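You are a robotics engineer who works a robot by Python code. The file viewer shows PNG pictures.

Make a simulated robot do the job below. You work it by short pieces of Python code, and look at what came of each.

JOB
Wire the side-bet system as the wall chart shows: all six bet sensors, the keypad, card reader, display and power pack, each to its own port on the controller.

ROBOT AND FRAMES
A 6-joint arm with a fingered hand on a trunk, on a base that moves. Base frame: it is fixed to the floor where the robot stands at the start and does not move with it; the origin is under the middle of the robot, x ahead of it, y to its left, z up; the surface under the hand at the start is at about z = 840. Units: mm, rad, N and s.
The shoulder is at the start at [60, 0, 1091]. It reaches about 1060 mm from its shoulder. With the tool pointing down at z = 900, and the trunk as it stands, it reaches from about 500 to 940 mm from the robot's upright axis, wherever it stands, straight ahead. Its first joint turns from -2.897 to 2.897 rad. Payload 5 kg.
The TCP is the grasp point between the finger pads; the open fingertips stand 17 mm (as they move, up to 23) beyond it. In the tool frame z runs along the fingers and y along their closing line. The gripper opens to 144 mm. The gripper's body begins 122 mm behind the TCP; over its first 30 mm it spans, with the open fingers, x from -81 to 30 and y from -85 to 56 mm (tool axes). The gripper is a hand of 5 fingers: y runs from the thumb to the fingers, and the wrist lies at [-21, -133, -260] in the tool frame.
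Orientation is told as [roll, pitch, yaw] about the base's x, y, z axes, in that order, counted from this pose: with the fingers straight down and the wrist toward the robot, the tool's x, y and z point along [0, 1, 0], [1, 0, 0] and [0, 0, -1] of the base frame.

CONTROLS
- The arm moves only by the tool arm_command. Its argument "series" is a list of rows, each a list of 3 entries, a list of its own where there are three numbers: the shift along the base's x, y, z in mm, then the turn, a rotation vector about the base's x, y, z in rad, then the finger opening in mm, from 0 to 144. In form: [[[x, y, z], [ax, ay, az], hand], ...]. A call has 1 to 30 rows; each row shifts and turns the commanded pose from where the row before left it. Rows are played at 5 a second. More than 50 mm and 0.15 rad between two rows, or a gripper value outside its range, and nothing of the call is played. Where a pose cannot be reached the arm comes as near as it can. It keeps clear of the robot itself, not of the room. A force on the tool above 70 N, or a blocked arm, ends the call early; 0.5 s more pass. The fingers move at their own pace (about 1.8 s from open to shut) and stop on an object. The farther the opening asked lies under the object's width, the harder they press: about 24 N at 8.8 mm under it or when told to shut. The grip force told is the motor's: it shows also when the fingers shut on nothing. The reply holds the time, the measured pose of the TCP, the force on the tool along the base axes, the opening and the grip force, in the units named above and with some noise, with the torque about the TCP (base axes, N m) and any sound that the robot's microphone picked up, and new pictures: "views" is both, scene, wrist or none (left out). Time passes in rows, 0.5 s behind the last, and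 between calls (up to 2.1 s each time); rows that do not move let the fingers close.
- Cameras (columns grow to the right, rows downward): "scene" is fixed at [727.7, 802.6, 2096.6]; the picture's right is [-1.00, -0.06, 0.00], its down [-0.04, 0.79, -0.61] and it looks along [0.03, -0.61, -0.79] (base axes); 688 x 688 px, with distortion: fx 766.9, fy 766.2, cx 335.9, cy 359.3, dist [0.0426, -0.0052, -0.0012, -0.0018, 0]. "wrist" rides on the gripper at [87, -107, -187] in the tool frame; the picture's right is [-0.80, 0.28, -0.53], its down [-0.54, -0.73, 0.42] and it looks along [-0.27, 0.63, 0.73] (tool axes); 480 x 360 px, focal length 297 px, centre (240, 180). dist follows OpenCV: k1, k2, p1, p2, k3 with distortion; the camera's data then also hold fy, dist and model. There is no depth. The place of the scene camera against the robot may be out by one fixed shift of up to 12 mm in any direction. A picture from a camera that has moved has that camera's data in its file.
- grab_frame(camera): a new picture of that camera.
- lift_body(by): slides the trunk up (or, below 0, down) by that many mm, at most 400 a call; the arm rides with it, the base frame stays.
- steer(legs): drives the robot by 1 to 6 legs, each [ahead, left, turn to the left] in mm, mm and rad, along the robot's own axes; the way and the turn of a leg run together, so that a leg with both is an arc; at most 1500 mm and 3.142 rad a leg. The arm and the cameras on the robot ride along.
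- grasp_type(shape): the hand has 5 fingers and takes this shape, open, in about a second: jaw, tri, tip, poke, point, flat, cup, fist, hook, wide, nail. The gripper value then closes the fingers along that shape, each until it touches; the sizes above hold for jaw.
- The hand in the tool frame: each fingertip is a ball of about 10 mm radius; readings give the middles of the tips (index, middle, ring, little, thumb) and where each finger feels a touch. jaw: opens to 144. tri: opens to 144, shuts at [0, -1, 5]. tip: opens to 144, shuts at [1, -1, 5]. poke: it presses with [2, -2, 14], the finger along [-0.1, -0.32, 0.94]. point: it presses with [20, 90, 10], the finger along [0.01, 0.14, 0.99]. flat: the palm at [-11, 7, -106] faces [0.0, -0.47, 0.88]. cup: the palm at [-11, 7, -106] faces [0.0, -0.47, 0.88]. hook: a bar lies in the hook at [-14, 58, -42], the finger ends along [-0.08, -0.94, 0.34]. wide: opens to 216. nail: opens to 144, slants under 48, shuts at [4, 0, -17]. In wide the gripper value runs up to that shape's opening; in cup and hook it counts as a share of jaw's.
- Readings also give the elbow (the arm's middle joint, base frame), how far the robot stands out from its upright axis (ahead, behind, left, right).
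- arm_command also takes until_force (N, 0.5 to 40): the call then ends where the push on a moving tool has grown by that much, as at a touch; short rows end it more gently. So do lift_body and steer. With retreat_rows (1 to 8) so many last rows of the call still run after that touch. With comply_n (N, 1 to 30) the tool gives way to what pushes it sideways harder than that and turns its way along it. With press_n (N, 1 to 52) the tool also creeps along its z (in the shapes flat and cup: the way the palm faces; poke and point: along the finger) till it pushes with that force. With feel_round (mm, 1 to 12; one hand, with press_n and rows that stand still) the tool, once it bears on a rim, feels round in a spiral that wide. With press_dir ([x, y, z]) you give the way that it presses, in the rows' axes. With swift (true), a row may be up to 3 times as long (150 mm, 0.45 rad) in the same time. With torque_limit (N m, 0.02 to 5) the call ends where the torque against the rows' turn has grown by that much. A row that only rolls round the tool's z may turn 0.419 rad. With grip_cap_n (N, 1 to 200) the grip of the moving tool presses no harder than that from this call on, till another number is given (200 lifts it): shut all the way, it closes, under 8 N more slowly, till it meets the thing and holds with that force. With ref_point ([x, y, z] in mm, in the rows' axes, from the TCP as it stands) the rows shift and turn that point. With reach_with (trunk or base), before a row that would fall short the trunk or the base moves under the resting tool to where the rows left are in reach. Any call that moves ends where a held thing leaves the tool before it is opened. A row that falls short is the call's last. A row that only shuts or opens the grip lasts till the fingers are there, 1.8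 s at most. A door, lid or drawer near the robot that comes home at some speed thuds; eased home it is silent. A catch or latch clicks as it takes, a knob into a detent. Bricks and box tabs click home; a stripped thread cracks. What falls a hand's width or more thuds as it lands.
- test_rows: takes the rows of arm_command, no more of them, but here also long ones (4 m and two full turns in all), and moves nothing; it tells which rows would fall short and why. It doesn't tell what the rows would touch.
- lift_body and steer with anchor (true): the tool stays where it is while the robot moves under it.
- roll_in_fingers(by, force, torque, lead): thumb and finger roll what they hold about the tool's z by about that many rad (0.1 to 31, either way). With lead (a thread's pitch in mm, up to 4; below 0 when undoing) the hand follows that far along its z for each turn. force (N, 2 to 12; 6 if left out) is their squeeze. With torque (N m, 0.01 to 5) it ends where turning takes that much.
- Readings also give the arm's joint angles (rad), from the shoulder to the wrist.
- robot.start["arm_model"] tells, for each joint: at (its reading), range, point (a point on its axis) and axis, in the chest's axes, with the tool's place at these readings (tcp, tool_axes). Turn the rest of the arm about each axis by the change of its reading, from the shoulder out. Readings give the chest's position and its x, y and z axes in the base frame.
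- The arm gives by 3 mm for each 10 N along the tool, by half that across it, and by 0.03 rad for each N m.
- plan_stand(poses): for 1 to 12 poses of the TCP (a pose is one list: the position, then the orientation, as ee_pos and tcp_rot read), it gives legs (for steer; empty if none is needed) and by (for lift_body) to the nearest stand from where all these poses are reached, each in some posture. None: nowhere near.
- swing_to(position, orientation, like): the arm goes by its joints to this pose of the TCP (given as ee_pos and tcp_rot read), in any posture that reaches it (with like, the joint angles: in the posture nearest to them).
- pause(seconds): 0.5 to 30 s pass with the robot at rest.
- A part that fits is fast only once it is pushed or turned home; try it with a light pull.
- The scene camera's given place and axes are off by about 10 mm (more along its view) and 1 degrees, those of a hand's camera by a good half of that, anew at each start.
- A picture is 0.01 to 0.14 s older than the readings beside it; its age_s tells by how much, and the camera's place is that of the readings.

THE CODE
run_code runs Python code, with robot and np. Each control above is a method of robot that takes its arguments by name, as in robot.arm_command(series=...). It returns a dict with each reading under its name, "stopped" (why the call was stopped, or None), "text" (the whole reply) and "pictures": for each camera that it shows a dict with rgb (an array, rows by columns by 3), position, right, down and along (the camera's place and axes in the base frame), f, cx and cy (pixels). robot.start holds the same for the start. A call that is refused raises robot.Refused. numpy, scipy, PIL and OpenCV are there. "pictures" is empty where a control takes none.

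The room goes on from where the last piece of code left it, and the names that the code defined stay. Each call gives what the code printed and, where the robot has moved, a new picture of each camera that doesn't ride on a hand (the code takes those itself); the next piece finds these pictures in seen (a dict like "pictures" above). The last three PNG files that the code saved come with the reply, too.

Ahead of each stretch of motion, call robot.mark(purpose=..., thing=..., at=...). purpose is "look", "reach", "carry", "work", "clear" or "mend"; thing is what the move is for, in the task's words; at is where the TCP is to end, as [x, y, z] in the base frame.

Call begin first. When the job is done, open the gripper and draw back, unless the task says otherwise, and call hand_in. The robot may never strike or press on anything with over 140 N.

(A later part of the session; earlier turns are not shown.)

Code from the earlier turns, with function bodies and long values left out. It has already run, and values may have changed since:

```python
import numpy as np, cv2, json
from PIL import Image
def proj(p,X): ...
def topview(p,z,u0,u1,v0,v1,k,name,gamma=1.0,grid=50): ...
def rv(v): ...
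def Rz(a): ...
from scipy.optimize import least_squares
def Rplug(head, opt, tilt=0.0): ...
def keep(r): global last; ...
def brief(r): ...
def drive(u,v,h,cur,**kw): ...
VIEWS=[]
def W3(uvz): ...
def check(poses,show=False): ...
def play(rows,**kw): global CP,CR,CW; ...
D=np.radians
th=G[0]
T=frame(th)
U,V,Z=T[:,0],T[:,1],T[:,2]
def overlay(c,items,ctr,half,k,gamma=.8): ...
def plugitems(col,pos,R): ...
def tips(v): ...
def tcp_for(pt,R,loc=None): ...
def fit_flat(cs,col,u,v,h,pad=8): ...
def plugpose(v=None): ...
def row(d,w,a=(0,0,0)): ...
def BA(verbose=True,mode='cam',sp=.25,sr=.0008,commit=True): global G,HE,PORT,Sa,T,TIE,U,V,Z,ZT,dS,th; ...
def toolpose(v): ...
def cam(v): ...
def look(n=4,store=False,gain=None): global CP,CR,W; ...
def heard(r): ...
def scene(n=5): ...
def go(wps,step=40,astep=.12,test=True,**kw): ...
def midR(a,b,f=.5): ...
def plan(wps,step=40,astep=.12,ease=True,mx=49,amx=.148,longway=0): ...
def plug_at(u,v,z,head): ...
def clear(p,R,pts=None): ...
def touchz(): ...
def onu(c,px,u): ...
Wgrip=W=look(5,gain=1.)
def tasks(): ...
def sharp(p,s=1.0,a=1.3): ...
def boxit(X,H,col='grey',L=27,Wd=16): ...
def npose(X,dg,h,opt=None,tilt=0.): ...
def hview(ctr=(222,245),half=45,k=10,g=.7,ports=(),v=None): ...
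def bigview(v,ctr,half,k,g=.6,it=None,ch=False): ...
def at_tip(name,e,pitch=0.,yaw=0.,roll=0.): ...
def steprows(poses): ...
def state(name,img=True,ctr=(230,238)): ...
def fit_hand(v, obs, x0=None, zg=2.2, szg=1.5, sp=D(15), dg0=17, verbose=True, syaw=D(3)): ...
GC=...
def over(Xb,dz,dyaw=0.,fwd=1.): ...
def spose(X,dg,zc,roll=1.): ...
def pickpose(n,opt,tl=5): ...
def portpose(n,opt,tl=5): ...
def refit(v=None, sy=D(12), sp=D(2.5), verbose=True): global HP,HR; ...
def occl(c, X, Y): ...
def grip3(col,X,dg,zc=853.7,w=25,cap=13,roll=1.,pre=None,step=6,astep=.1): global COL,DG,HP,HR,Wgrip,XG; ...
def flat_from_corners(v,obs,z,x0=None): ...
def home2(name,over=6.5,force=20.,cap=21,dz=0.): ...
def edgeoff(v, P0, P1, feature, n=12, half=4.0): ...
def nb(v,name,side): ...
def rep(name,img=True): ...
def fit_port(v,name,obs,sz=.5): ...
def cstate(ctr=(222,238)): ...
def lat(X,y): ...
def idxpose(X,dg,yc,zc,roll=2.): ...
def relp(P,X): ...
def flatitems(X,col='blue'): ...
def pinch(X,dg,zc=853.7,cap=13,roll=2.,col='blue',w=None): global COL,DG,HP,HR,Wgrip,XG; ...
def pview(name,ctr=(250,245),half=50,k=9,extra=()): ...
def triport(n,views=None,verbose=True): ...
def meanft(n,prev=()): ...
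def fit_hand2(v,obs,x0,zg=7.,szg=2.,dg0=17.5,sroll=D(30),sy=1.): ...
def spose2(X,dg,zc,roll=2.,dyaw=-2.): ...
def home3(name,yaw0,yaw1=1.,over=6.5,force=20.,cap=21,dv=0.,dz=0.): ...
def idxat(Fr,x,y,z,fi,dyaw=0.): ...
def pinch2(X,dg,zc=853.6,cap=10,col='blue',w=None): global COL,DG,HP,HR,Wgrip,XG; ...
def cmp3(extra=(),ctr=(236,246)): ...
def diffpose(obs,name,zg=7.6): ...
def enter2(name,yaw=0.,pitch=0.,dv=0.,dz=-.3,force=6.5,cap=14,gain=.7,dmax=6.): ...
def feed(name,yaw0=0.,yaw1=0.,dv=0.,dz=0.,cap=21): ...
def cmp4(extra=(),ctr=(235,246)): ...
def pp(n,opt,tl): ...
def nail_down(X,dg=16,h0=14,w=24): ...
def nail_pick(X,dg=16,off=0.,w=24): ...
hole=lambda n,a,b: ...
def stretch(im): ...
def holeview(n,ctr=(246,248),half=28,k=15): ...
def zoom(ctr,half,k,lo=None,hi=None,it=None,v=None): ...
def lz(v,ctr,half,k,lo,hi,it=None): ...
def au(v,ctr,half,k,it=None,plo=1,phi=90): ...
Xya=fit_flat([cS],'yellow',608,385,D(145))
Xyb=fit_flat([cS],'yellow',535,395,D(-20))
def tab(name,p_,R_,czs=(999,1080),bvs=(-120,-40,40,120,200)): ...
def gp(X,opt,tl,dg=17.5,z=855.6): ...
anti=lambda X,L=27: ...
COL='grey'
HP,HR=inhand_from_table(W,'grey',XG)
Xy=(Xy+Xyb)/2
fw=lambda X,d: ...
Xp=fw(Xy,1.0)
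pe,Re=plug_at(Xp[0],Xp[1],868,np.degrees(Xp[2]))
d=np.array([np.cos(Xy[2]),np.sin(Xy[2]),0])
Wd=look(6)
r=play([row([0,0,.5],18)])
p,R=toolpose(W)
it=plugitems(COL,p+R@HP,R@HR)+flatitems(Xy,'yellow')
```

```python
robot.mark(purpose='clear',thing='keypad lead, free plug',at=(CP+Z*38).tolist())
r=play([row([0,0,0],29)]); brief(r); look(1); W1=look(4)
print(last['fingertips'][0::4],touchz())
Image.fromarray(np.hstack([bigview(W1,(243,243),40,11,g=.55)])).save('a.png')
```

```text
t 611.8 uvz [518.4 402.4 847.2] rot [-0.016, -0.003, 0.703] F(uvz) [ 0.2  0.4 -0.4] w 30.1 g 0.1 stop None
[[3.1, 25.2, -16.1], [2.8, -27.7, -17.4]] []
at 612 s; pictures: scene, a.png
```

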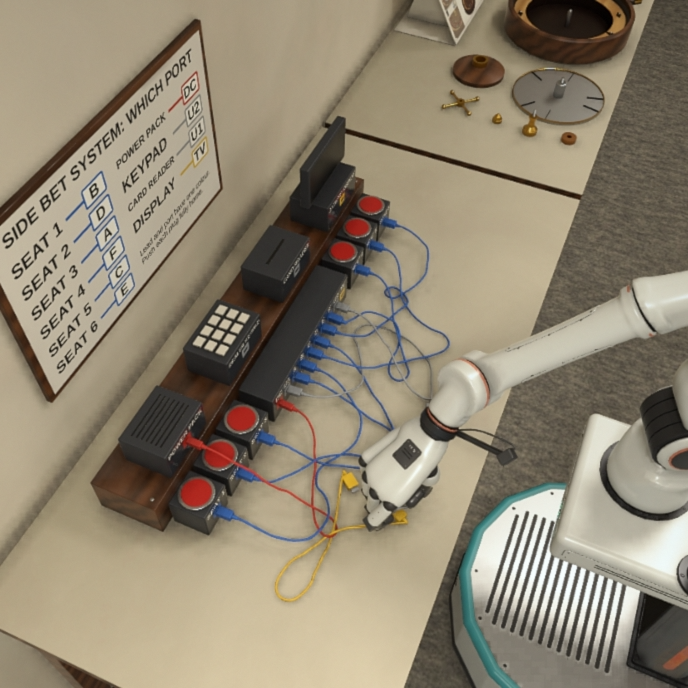

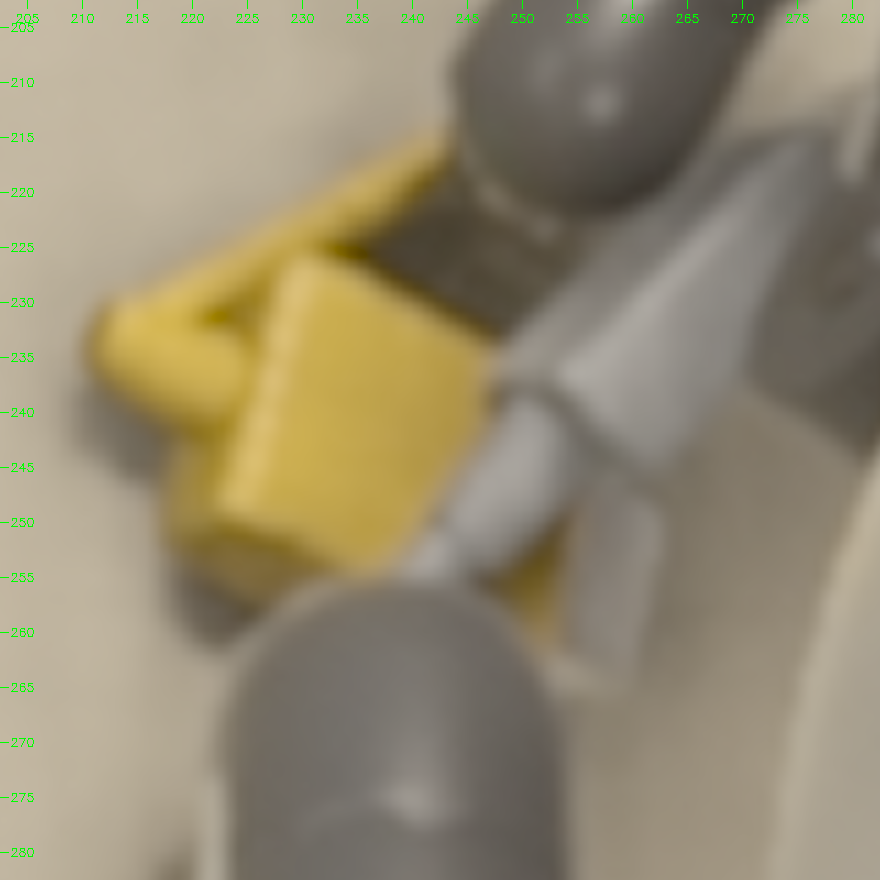

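```python
robot.mark(purpose='mend',thing='keypad lead, free plug',at=(CP+Z*45).tolist())
r=play([row([0,0,6],30),row([0,0,12],30),row([0,0,16],30),row([0,0,11],30)]); brief(r); look(1,gain=1.); look(6,store=True); SC=scene(8)
print(last['fingertips'][0::4],touchz())
Image.fromarray(W['rgb'].astype(np.uint8)).resize((960,720),Image.LANCZOS).save('b.png')
Image.fromarray(np.hstack([bigview(W,(215,250),50,9,g=.6)])).save('a.png')
topview(SC,845,380,860,-50,650,2.2,'c.png',grid=50);
```

```text
t 613.1 uvz [518.9 402.2 892.9] rot [-0.015, -0.004, 0.702] F(uvz) [ 0.2  0.2 -0.5] w 30.1 g 0.2 stop None
[[3.1, 25.2, -16.1], [3.7, -26.2, -18.6]] []
at 614 s; pictures: scene, b.png, a.png, c.png
```

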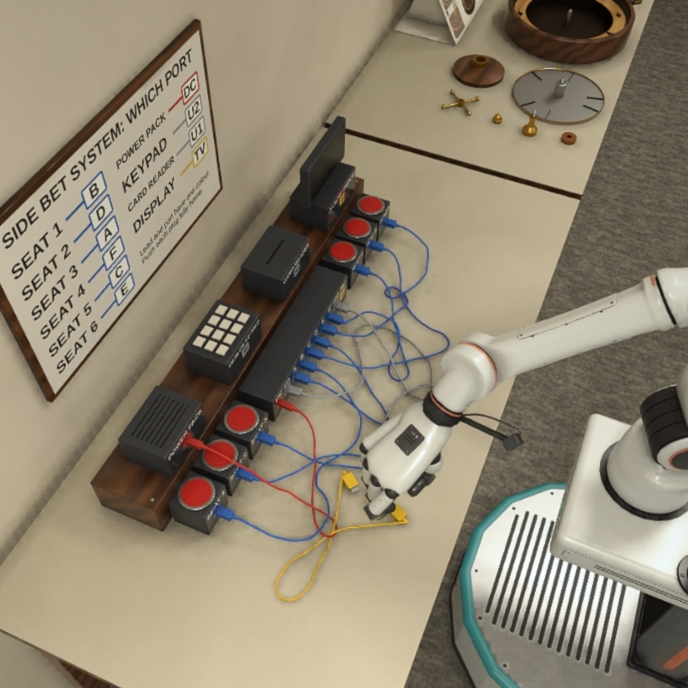

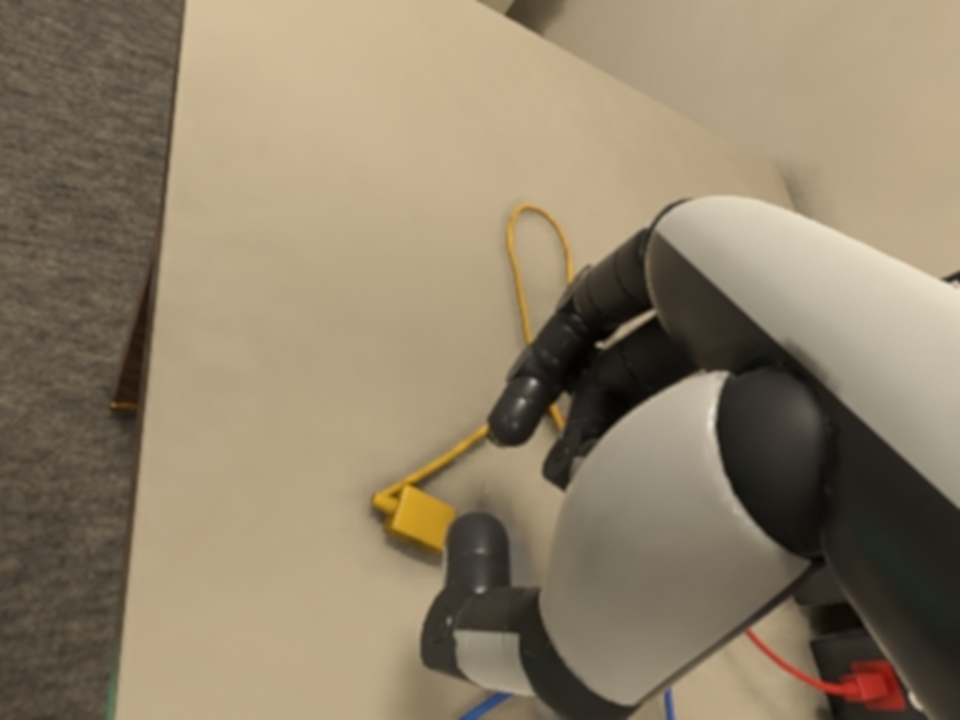

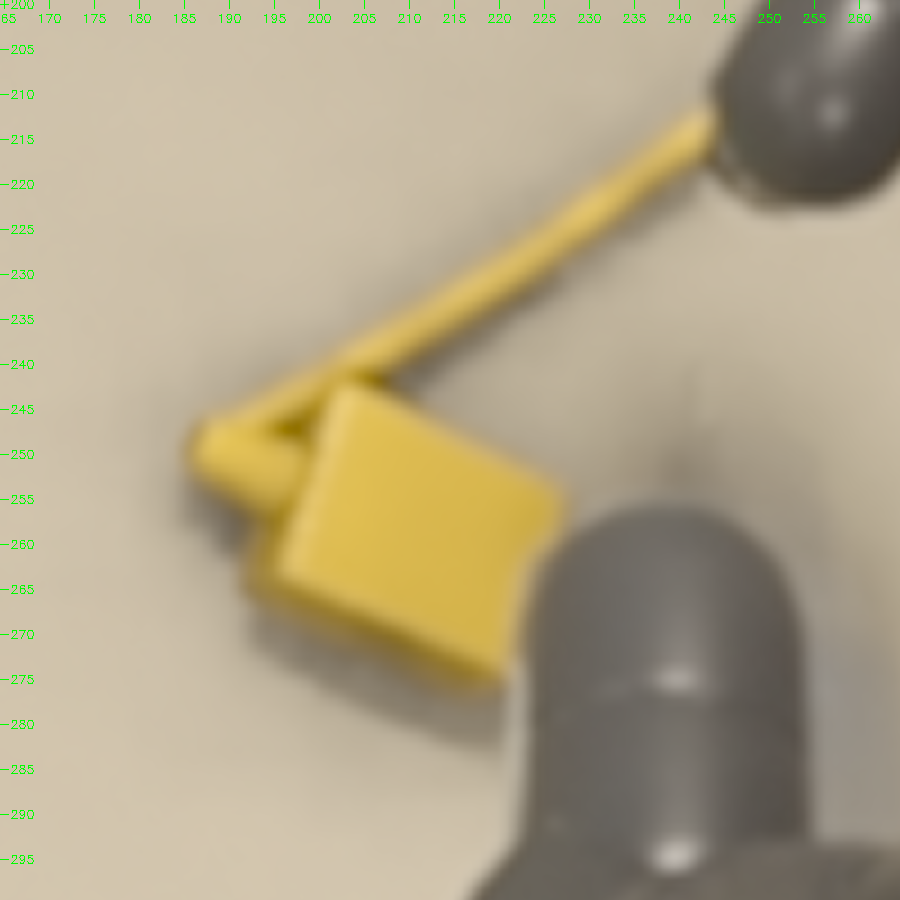

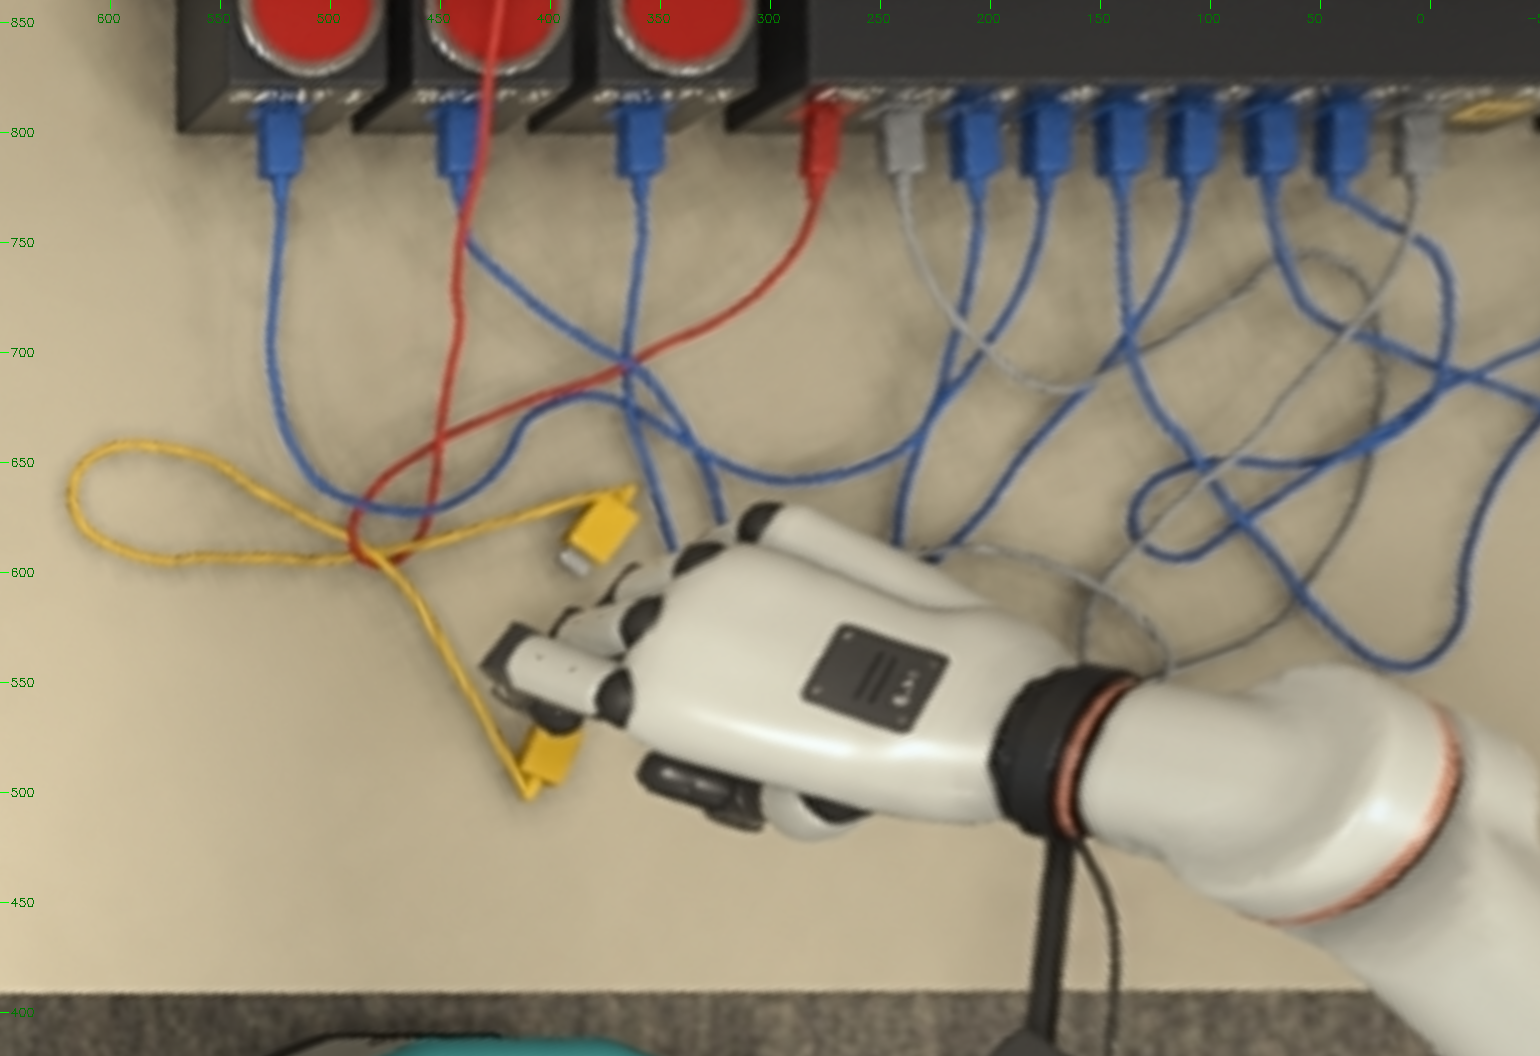

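```python
OPT='A'; Xe=np.array([555,395,D(100)])
ph,Rh=npose(Xe,16,78)
robot.mark(purpose='reach',thing='keypad lead, free plug',at=npose(Xe,16,6)[0].tolist())
r=go([(ph,Rh,32)],30); look(1,gain=1.); look(8,store=True); SC=scene(8)
Image.fromarray(W['rgb'].astype(np.uint8)).resize((960,720),Image.LANCZOS).save('b.png')
c_=proj(cam(W),W3([545,385,846]))
Image.fromarray(np.hstack([bigview(W,c_,45,10,g=.6),overlay(SC,[],proj(SC,W3([545,385,846])),25,18,.8)])).save('a.png')
```

```text
t 616.7 uvz [560.  376.9 917.6] rot [-0.002, -0.004, -0.185] F(uvz) [ 0.8 -0.1  0.3] w 31.4 g 0.1 stop None
at 617 s; pictures: scene, b.png, a.png
```

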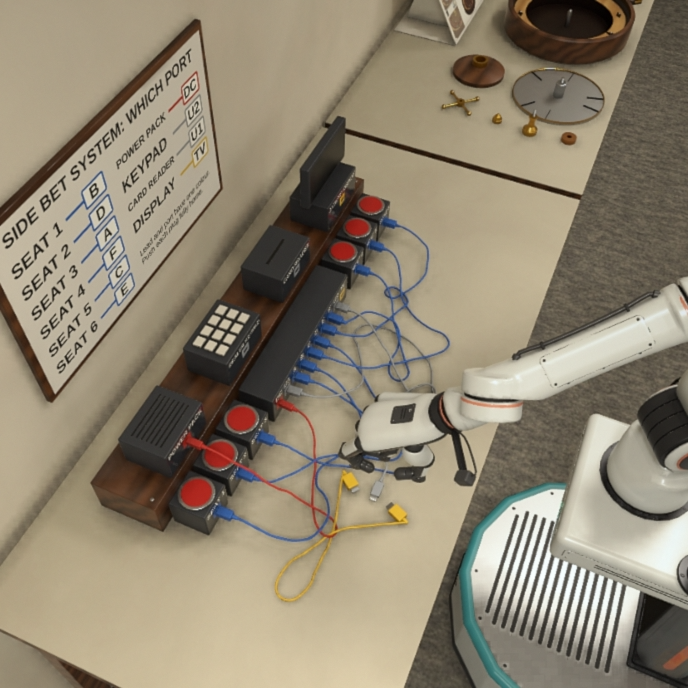

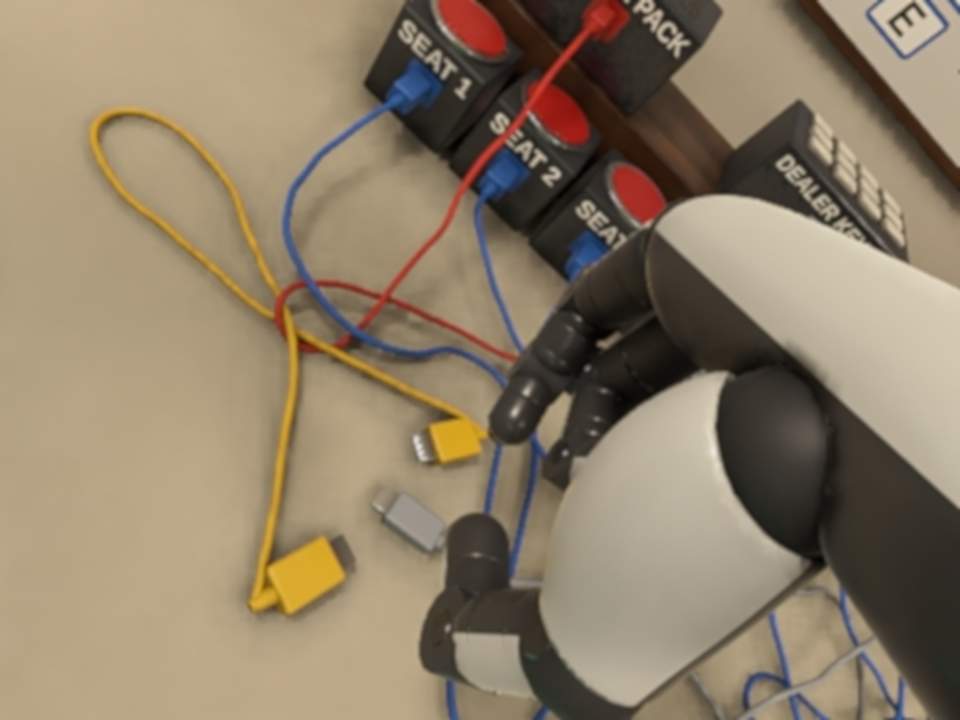

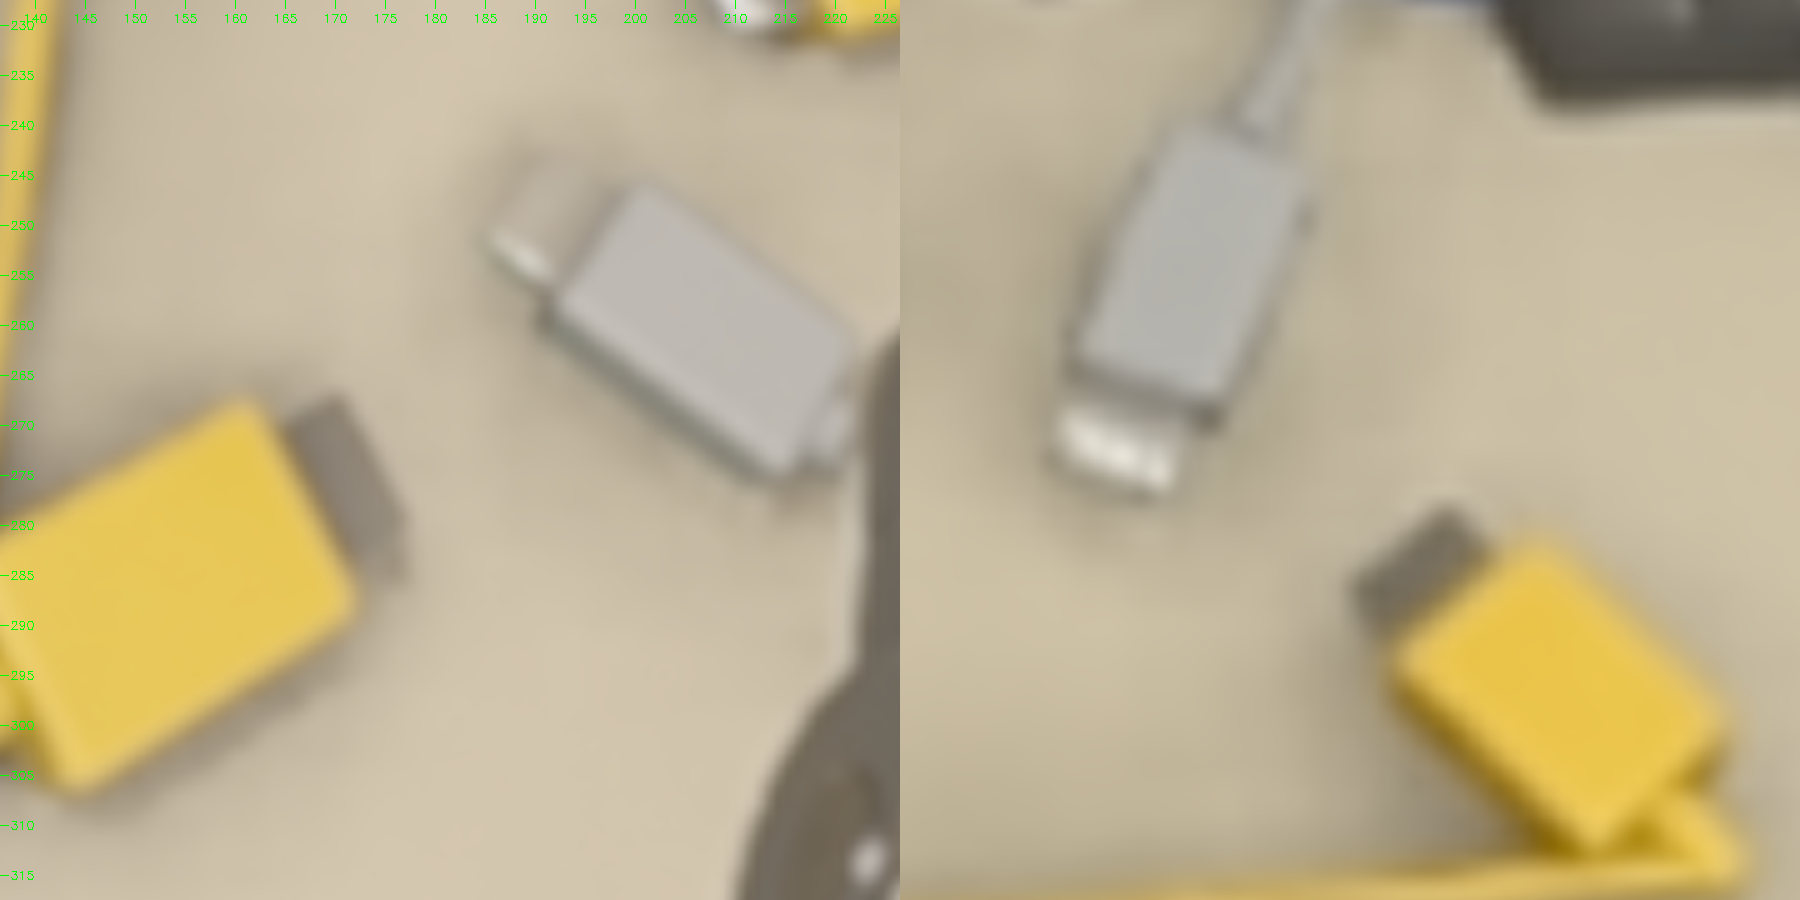

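```python
print(GC)
cs_=proj(SC,W3([545,385,846])); x0,y0=int(cs_[0]-25),int(cs_[1]-25)
sp=lambda x,y:np.array([x0+(x-900)/18-.5,y0+y/18-.5])
K={'LF':[0,7.7,3.9],'RF':[0,-7.7,3.9],'LR':[-27,7.7,3.9],'RR':[-27,-7.7,3.9]}
ow=[(K['RF'],(200.5,245.2)),(K['LF'],(191.7,257.3)),(K['RR'],(222.7,261)),(K['LR'],(214,275.4))]
os_=[(K['RF'],sp(1072,357)),(K['LF'],sp(1222,404)),(K['RR'],sp(1183,118)),(K['LR'],sp(1318,170))]
def fit6(pairs,x0_):
    def res(x):
        Rp=Rz(th+x[3])@rv([0,x[4],0])@rv([x[5],0,0]); P_=W3(x[:3])
        return np.concatenate([((proj(c,np.array([o[0] for o in ob])@Rp.T+P_)-np.array([o[1] for o in ob]))*w).ravel() for c,ob,w in pairs]+[[x[4]*2,x[5]*2]])
    s=least_squares(res,x0_); C=np.linalg.inv(s.jac.T@s.jac)*.16
    print(s.x[:3].round(1),np.degrees(s.x[3:]).round(1),'+-',np.sqrt(np.diag(C))[:3].round(1),np.degrees(np.sqrt(np.diag(C))[3:]).round(1),s.fun.round(1)); return s.x
x6=fit6([(cam(W),ow,1.),(SC,os_,1.)],[565,385,844,D(92),0,0])
Xa=fit_flat([cam(W)],'yellow',*Xya); Xa2=fit_flat([SC],'yellow',*Xya); Xb=fit_flat([cam(W)],'yellow',*Xyb); Xb2=fit_flat([SC],'yellow',*Xyb)
for X in (Xa,Xa2,Xb,Xb2): print(X[:2].round(1),np.degrees(X[2]).round(1))
topview(SC,845,400,800,0,560,2.6,'c.png',grid=50);
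```

```text
{'FF': [0.0, -7.7, 3.9], 'NF': [0.0, 7.7, 3.9], 'FR': [-27.0, -7.7, 3.9], 'NR': [-27.0, 7.7, 3.9], 'NFb': [0.0, 7.7, -3.9], 'tF': [9.8, -5.8, 2.1], 'tN': [9.8, 5.8, 2.1], 'tNb': [9.8, 5.8, -2.1]}
[568.3 386.4 845.8] [89.8  5.1 -4. ] +- [0.5 0.4 1.1] [1.  2.2 3.1] [-0.  -0.5  0.   0.4 -0.3  0.5  0.4 -0.5  0.2 -0.4 -0.1  0.4 -0.2 -0.2  0.2  0.3  0.2 -0.1]
[607.9 385.7] 144.1
[608.9 386.1] 145.4
[531.2 395.5] -25.6
[530.4 396.2] -27.3
at 617 s; pictures: c.png
```

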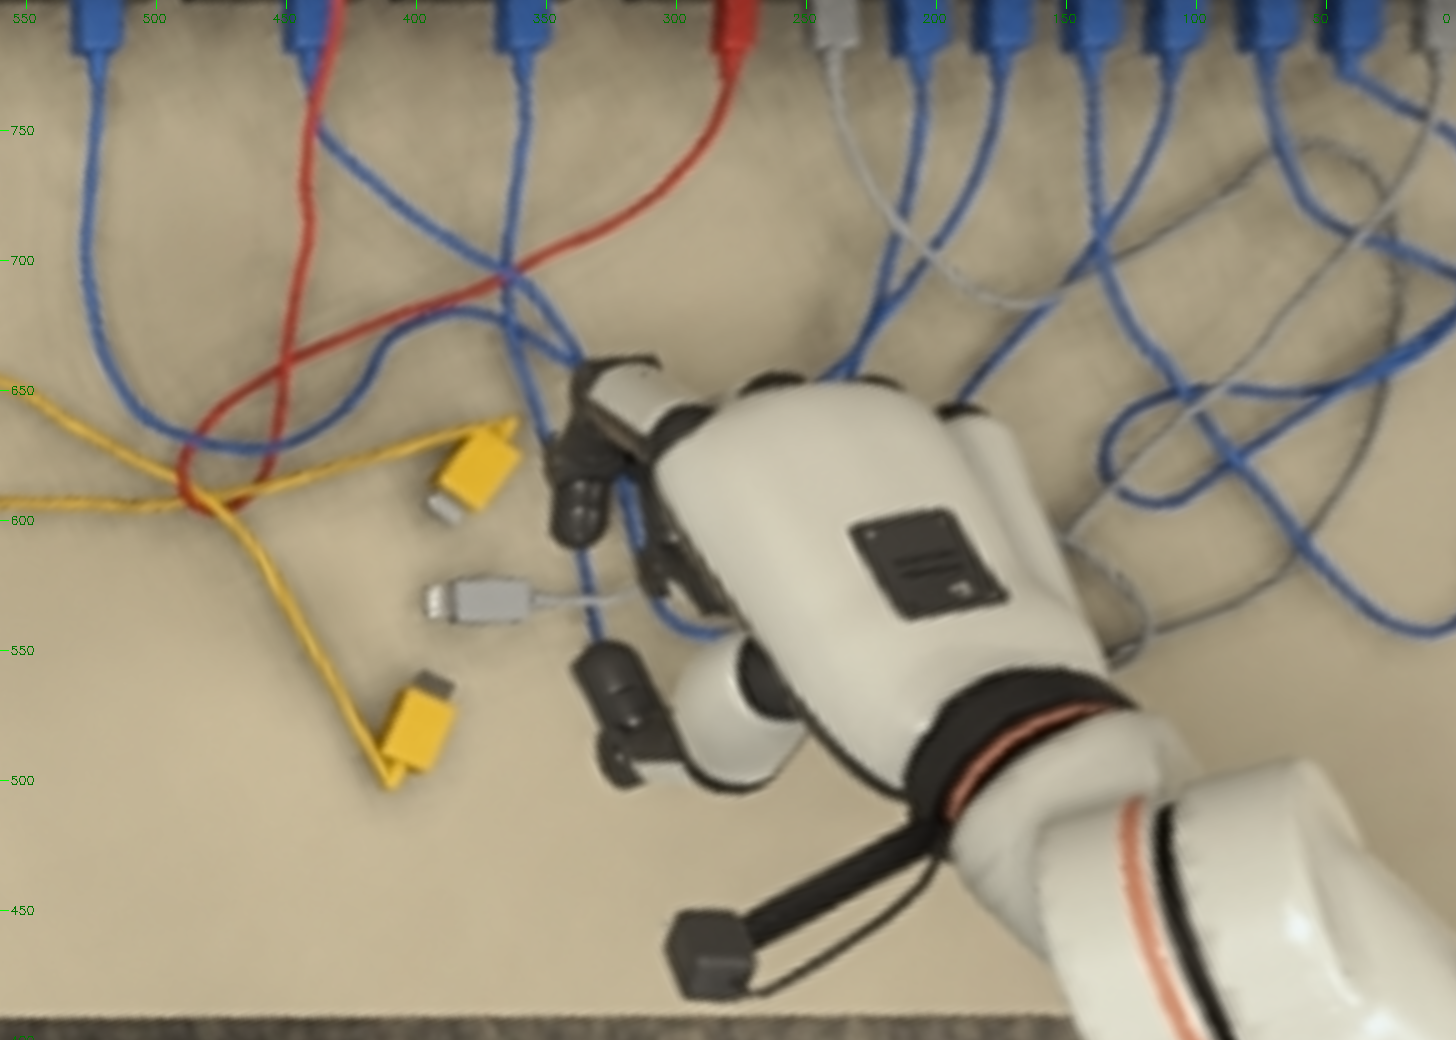

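```python
Xn=np.array([568.3,386.4,D(89.8)])
def npose2(X,dg,zb,tilt,dyaw=0.,opt=None):
    # ball centres' middle over the point dg behind the plug's face, at height zb
    R_=Rplug(X[2]+D(dyaw),opt or OPT,D(tilt)); return tcp_for(W3([X[0]-dg*np.cos(X[2]),X[1]-dg*np.sin(X[2]),zb]),R_,np.array([3.4,-.8,-17.])),R_
pg,Rg=npose2(Xn,18,868,10,-5)
tab('pick',*npose2(Xn,18,851,10,-5),(999,),(140,))
for tl in (8,12,16):
    R_=Rplug(0,'A',D(tl)); p_=tcp_for(PORT['KP']-U*18+Z*3,R_,np.array([3.4,-.8,-17.])); tab('KP nail %d'%tl,p_,R_,(999,1060),(140,200)); print(clear(p_,R_))
robot.mark(purpose='reach',thing='keypad lead, free plug',at=npose2(Xn,18,851,10,-5)[0].tolist())
r=go([(pg+Z*18,Rg,24),(pg,Rg,24)],16,.06); look(1,gain=1.); Wn=look(8,store=True); SC=scene(8)
print(relp(tips(W),Xn).tolist(),last['fingertips'],last.get('touch'))
Rp6=Rz(th+x6[3])@rv([0,x6[4],0])@rv([x6[5],0,0])
it=plugitems('grey',W3(x6[:3]),Rp6)
Image.fromarray(np.hstack([bigview(W,(228,240),44,10,g=.6),bigview(W,(228,240),44,10,g=.6,it=it)])).save('a.png')
Image.fromarray(overlay(SC,it,proj(SC,W3([568,370,850])),40,11,.8)).save('c.png')
```

```text
pick            0.11
KP nail 8       0.12 0.17| 0.16 0.20
(np.float64(2.0), 'KP', 13)
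KP nail 12      0.17 0.21| 0.20 0.23
(np.float64(4.9), 'KP', 13)
KP nail 16      0.20 0.24| 0.23 0.27
(np.float64(7.9), 'KP', 13)
t 618.8 uvz [569.3 368.2 849.7] rot [0.17, -0.002, -0.442] F(uvz) [-0.6  0.7  0.5] w 24.3 g 0.1 stop None
[[-20.1, -22.7, 866.1], [-17.3, 22.1, 868.0]] [[3.6, 21.7, -16.1], [-12.2, -6.1, -66.8], [-36.0, -9.3, -78.5], [-51.5, -10.9, -87.9], [3.0, -23.2, -18.2]] None
at 619 s; pictures: scene, a.png, c.png
```

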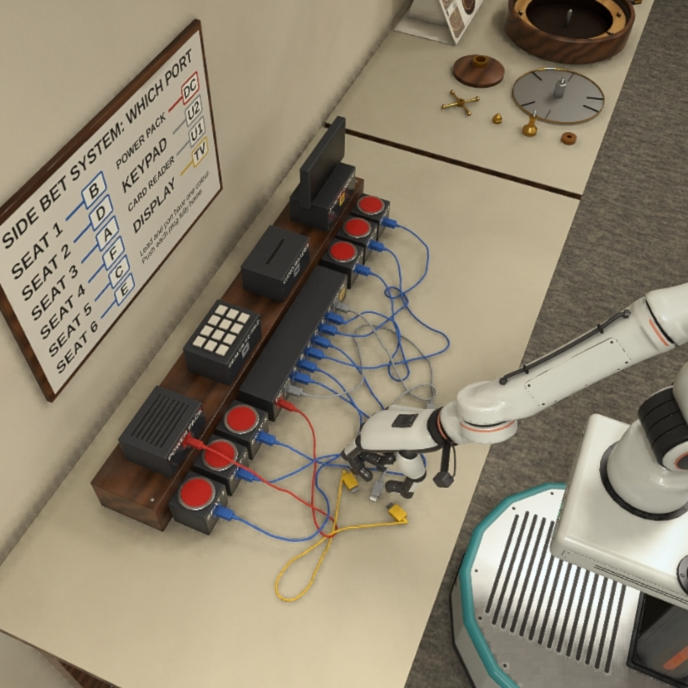

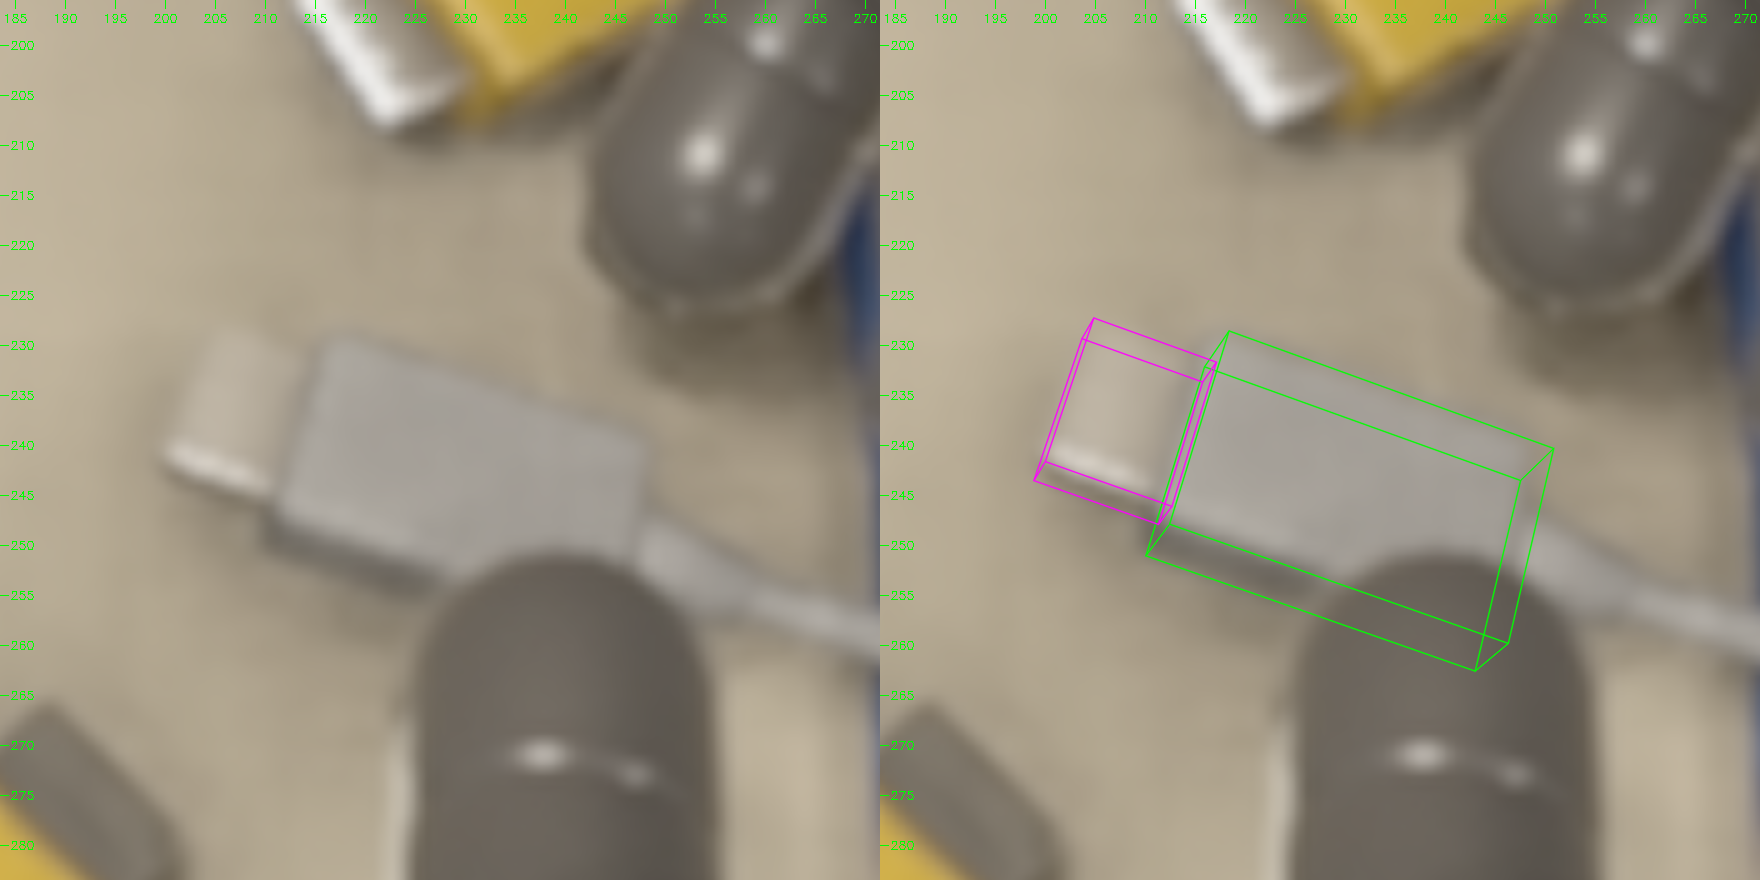

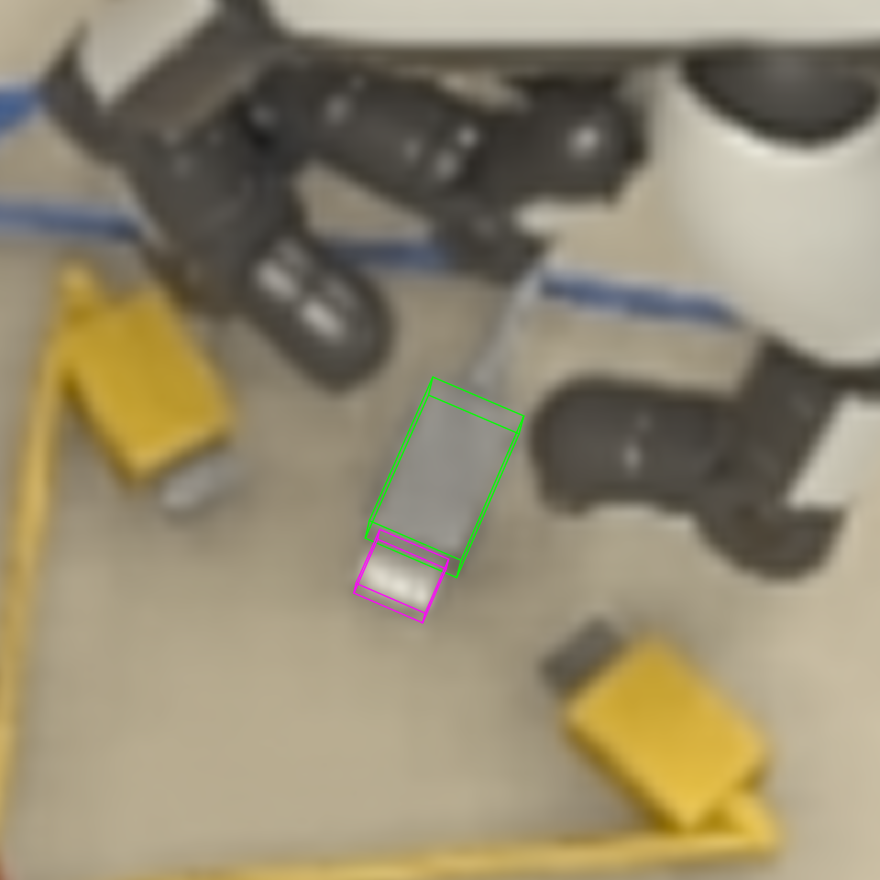

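```python
Wprev=VIEWS[-2]
ow2=[(GC['FF'],(216.6,228.6)),(GC['NF'],(211.2,247.0)),(GC['FR'],(248.8,240.0)),(GC['tN'],(200.2,241.0))]
x6=fit6([(cam(Wprev),ow,1.),(SC,os_,.7),(cam(W),ow2,1.)],x6)
X_,f_=flat_from_corners(W,ow2,844,Xn); print(X_[:2].round(1),np.degrees(X_[2]).round(1),f_.round(1))
X_,f_=flat_from_corners(Wprev,ow,844,Xn); print(X_[:2].round(1),np.degrees(X_[2]).round(1),f_.round(1))
print(last['joint angles'])
NB=np.array([3.4,-.8,-17.])
def pk(n,tl,back=0,up=0):
    R_=Rplug(0,'A',D(tl)); return tcp_for(PORT[n]-U*(18+back)+Z*(3+up),R_,NB),R_
pe,Re=pk('KP',12,45)
for via in [(W3([640,330,930]),midR(CR,Re,.5)),(W3([600,330,930]),midR(CR,Re,.6)),(W3([680,330,930]),midR(CR,Re,.3))]:
    rows,poses=plan([(CP+Z*25,CR,0),(via[0],via[1],0),(pe,Re,0)],36); w,j,q=check(poses,True); print(w,j,len(rows))
```

```text
[567.8 387.3 846.7] [90.5  3.4 -2.3] +- [0.6 0.4 1.2] [0.7 1.7 2.2] [-0.6 -0.9 -0.3 -0.  -1.   0.   0.1 -0.9  0.1 -0.1 -0.   0.4 -0.3  0.1  0.1  0.4  0.8  0.1  0.8  0.2  1.   0.4 -0.6  0.2  0.1 -0.1]
[569.  387.2] 92.0 [ 0.2  0.   0.9 -0.2 -0.8  0.2 -0.4 -0. ]
[569.1 385.9] 91.0 [ 0.1 -0.3  0.8  0.4 -1.3  0.6  0.3 -0.6]
[-0.527, -0.042, 0.0, 2.363, -0.997, 0.351, 1.389]
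[[-0.53 -0.08  2.35 -0.89  0.39  1.25]
 [-0.53 -0.11  2.33 -0.82  0.44  1.17]
 [-0.54 -0.11  2.3  -0.85  0.51  1.21]
 [-0.56 -0.11  2.27 -0.91  0.61  1.29]
 [-0.57 -0.08  2.22 -0.97  0.72  1.39]
 [-0.58 -0.04  2.17 -1.02  0.84  1.49]
 [-0.59  0.01  2.1  -1.05  0.95  1.56]
 [-0.58  0.06  2.03 -1.08  1.05  1.61]
 [-0.57  0.11  1.96 -1.09  1.14  1.65]
 [-0.56  0.17  1.88 -1.1   1.22  1.67]
 [-0.53  0.24  1.79 -1.12  1.3   1.68]
 [-0.51  0.32  1.67 -1.13  1.39  1.69]
 [-0.48  0.41  1.54 -1.14  1.48  1.68]
 [-0.45  0.51  1.39 -1.17  1.59  1.66]
 [-0.41  0.63  1.2  -1.2   1.71  1.62]
 [-0.4   0.7   1.09 -1.23  1.79  1.59]]
8.564867969105741e-05 0.1875894470439774 16
[[-0.53 -0.08  2.35 -0.88  0.39  1.25]
 [-0.53 -0.11  2.33 -0.83  0.44  1.18]
 [-0.55 -0.12  2.31 -0.86  0.52  1.22]
 [-0.57 -0.12  2.29 -0.93  0.61  1.32]
 [-0.6  -0.11  2.26 -0.99  0.73  1.43]
 [-0.63 -0.09  2.22 -1.04  0.86  1.53]
 [-0.65 -0.05  2.17 -1.08  0.99  1.62]
 [-0.66 -0.02  2.12 -1.1   1.11  1.69]
 [-0.66  0.02  2.07 -1.12  1.21  1.73]
 [-0.65  0.06  2.02 -1.12  1.28  1.76]
 [-0.63  0.11  1.96 -1.13  1.35  1.78]
 [-0.59  0.18  1.86 -1.14  1.41  1.78]
 [-0.55  0.26  1.75 -1.14  1.47  1.77]
 [-0.51  0.36  1.6  -1.15  1.54  1.74]
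 [-0.46  0.48  1.43 -1.17  1.62  1.7 ]
 [-0.42  0.62  1.22 -1.2   1.72  1.63]
 [-0.4   0.7   1.09 -1.23  1.79  1.59]]
9.867285733285604e-05 0.21312791596480252 17
[[-0.53 -0.08  2.35 -0.88  0.39  1.25]
 [-0.52 -0.1   2.31 -0.81  0.46  1.15]
 [-0.5  -0.06  2.22 -0.83  0.56  1.18]
 [-0.48  0.01  2.11 -0.88  0.67  1.25]
 [-0.46  0.08  2.   -0.94  0.78  1.33]
 [-0.46  0.14  1.92 -0.98  0.87  1.39]
 [-0.45  0.2   1.84 -1.01  0.96  1.44]
 [-0.45  0.26  1.76 -1.04  1.05  1.48]
 [-0.44  0.32  1.67 -1.06  1.15  1.52]
 [-0.43  0.39  1.57 -1.09  1.26  1.55]
 [-0.43  0.46  1.47 -1.11  1.37  1.57]
 [-0.42  0.52  1.37 -1.14  1.48  1.58]
 [-0.41  0.59  1.26 -1.17  1.6   1.59]
 [-0.4   0.66  1.14 -1.21  1.72  1.59]
 [-0.4   0.7   1.09 -1.23  1.79  1.59]]
8.43687692708259e-05 0.14082399745450203 15
at 619 s; pictures: none, as the robot has not moved
```

```python
Xn=np.array([568.6,387.0,D(91)])
r=play([row([0,1,-6],24),row([0,.5,-5],24),row([0,0,-3.5],24),row([0,0,-3],24),row([0,0,-3],24)],until_force=3); brief(r); look(1); print(relp(tips(W),Xn).tolist(),touchz(),r.get('touch'))
Wd=look(6)
Image.fromarray(np.hstack([bigview(W,(235,240),44,10,g=.6),bigview(W,(235,240),44,10,g=.6,it=flatitems(Xn,'grey'))])).save('a.png')
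```

```text
t 620.2 uvz [568.9 368.9 837.3] rot [0.169, -0.001, -0.441] F(uvz) [-1.2  0.3 -0.6] w 24.3 g 0.1 stop stopped in row 4: the force on the tool changed by as much as was asked; the commanded pose now lies on the row's line, as far along as the tool got
[[-19.6, -21.3, 854.2], [-15.9, 23.4, 856.2]] [] None
at 620 s; pictures: scene, a.png
```

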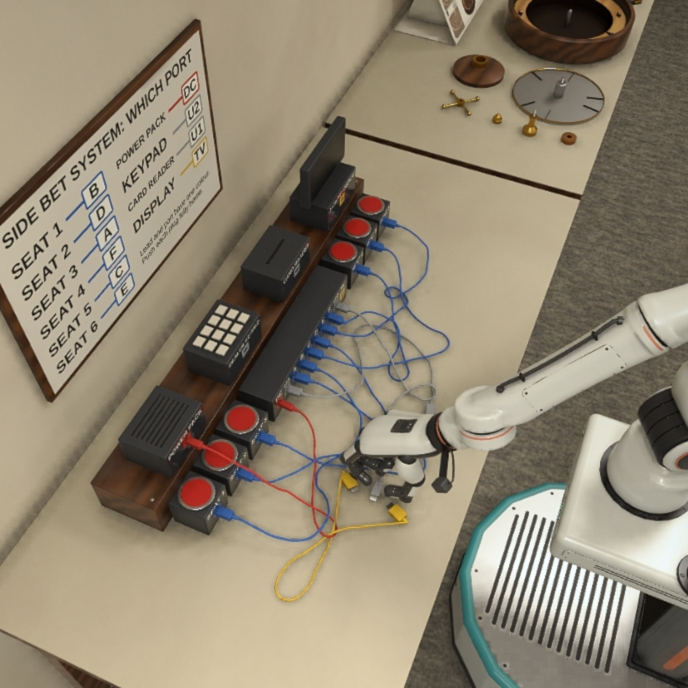

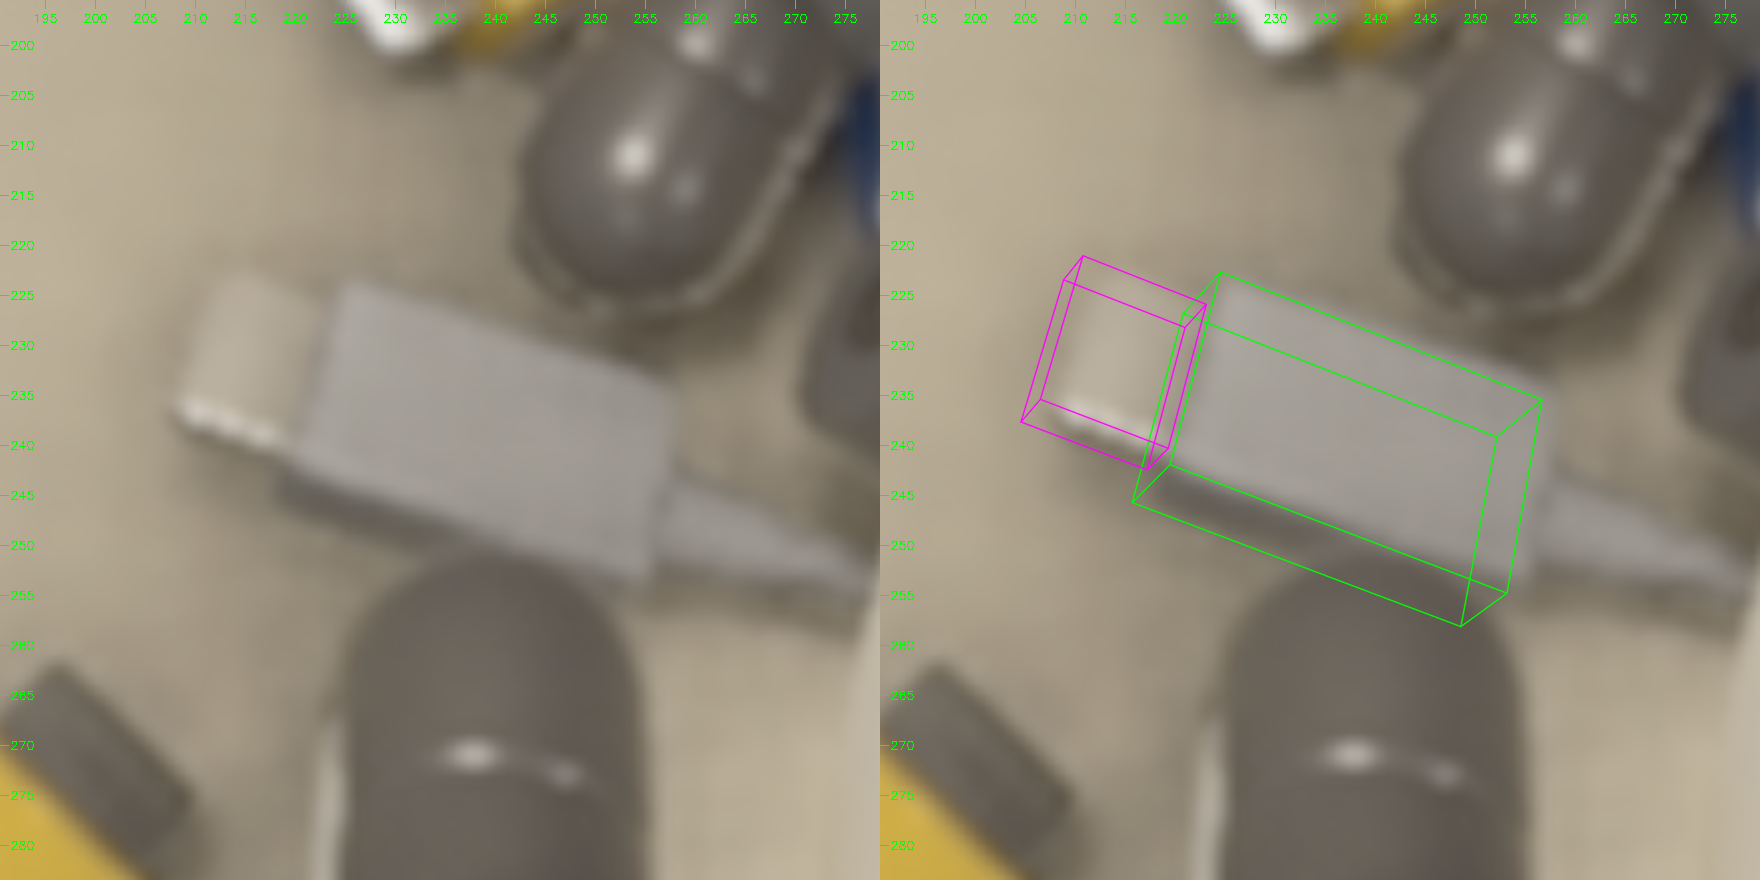

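```python
SC0=SC; SC=scene(8)
c_=proj(SC,W3([580,365,850]))
Image.fromarray(np.hstack([overlay(SC0,[],c_,40,11,.7),overlay(SC,flatitems(Xa2,'yellow'),c_,40,11,.7)])).save('c.png')
print(last['text'])
```

```text
time: 620.2
ee_pos: [661.7, 148.0, 837.3]
tcp_rot: [0.169, -0.001, -0.441]
wrist_force: [-1.0, 0.7, -0.6]
torque: [0.0, -0.04, 0.01]
gripper_width: 24.3
grip_force: 0.1
shape: nail
fingertips: [[3.6, 21.7, -16.1], [-12.2, -6.1, -66.8], [-36.0, -9.3, -78.5], [-51.5, -10.9, -87.9], [3.0, -23.2, -18.2]]
joint angles: [-0.534, -0.012, 0.0, 2.37, -1.094, 0.332, 1.506]
elbow: [198.2, 89.7, 1355.2]
joints allow a turn about the tool's z of: [3.316, -0.175]
trunk travel left (down, up): [-408.0, 182.0]
robot x, y, heading: [110.0, 104.3, -0.356]
stands out: [584.0, 319.0, 319.0, 319.0]
chest position: [111.8, 105.8, 998.3]
chest axes: [[0.9373, -0.3484, -0.0005], [0.3484, 0.9373, -0.0009], [0.0007, 0.0007, 1.0]]
stopped in row 4: the force on the tool changed by as much as was asked; the commanded pose now lies on the row's line, as far along as the tool got
at 620 s; pictures: c.png
```

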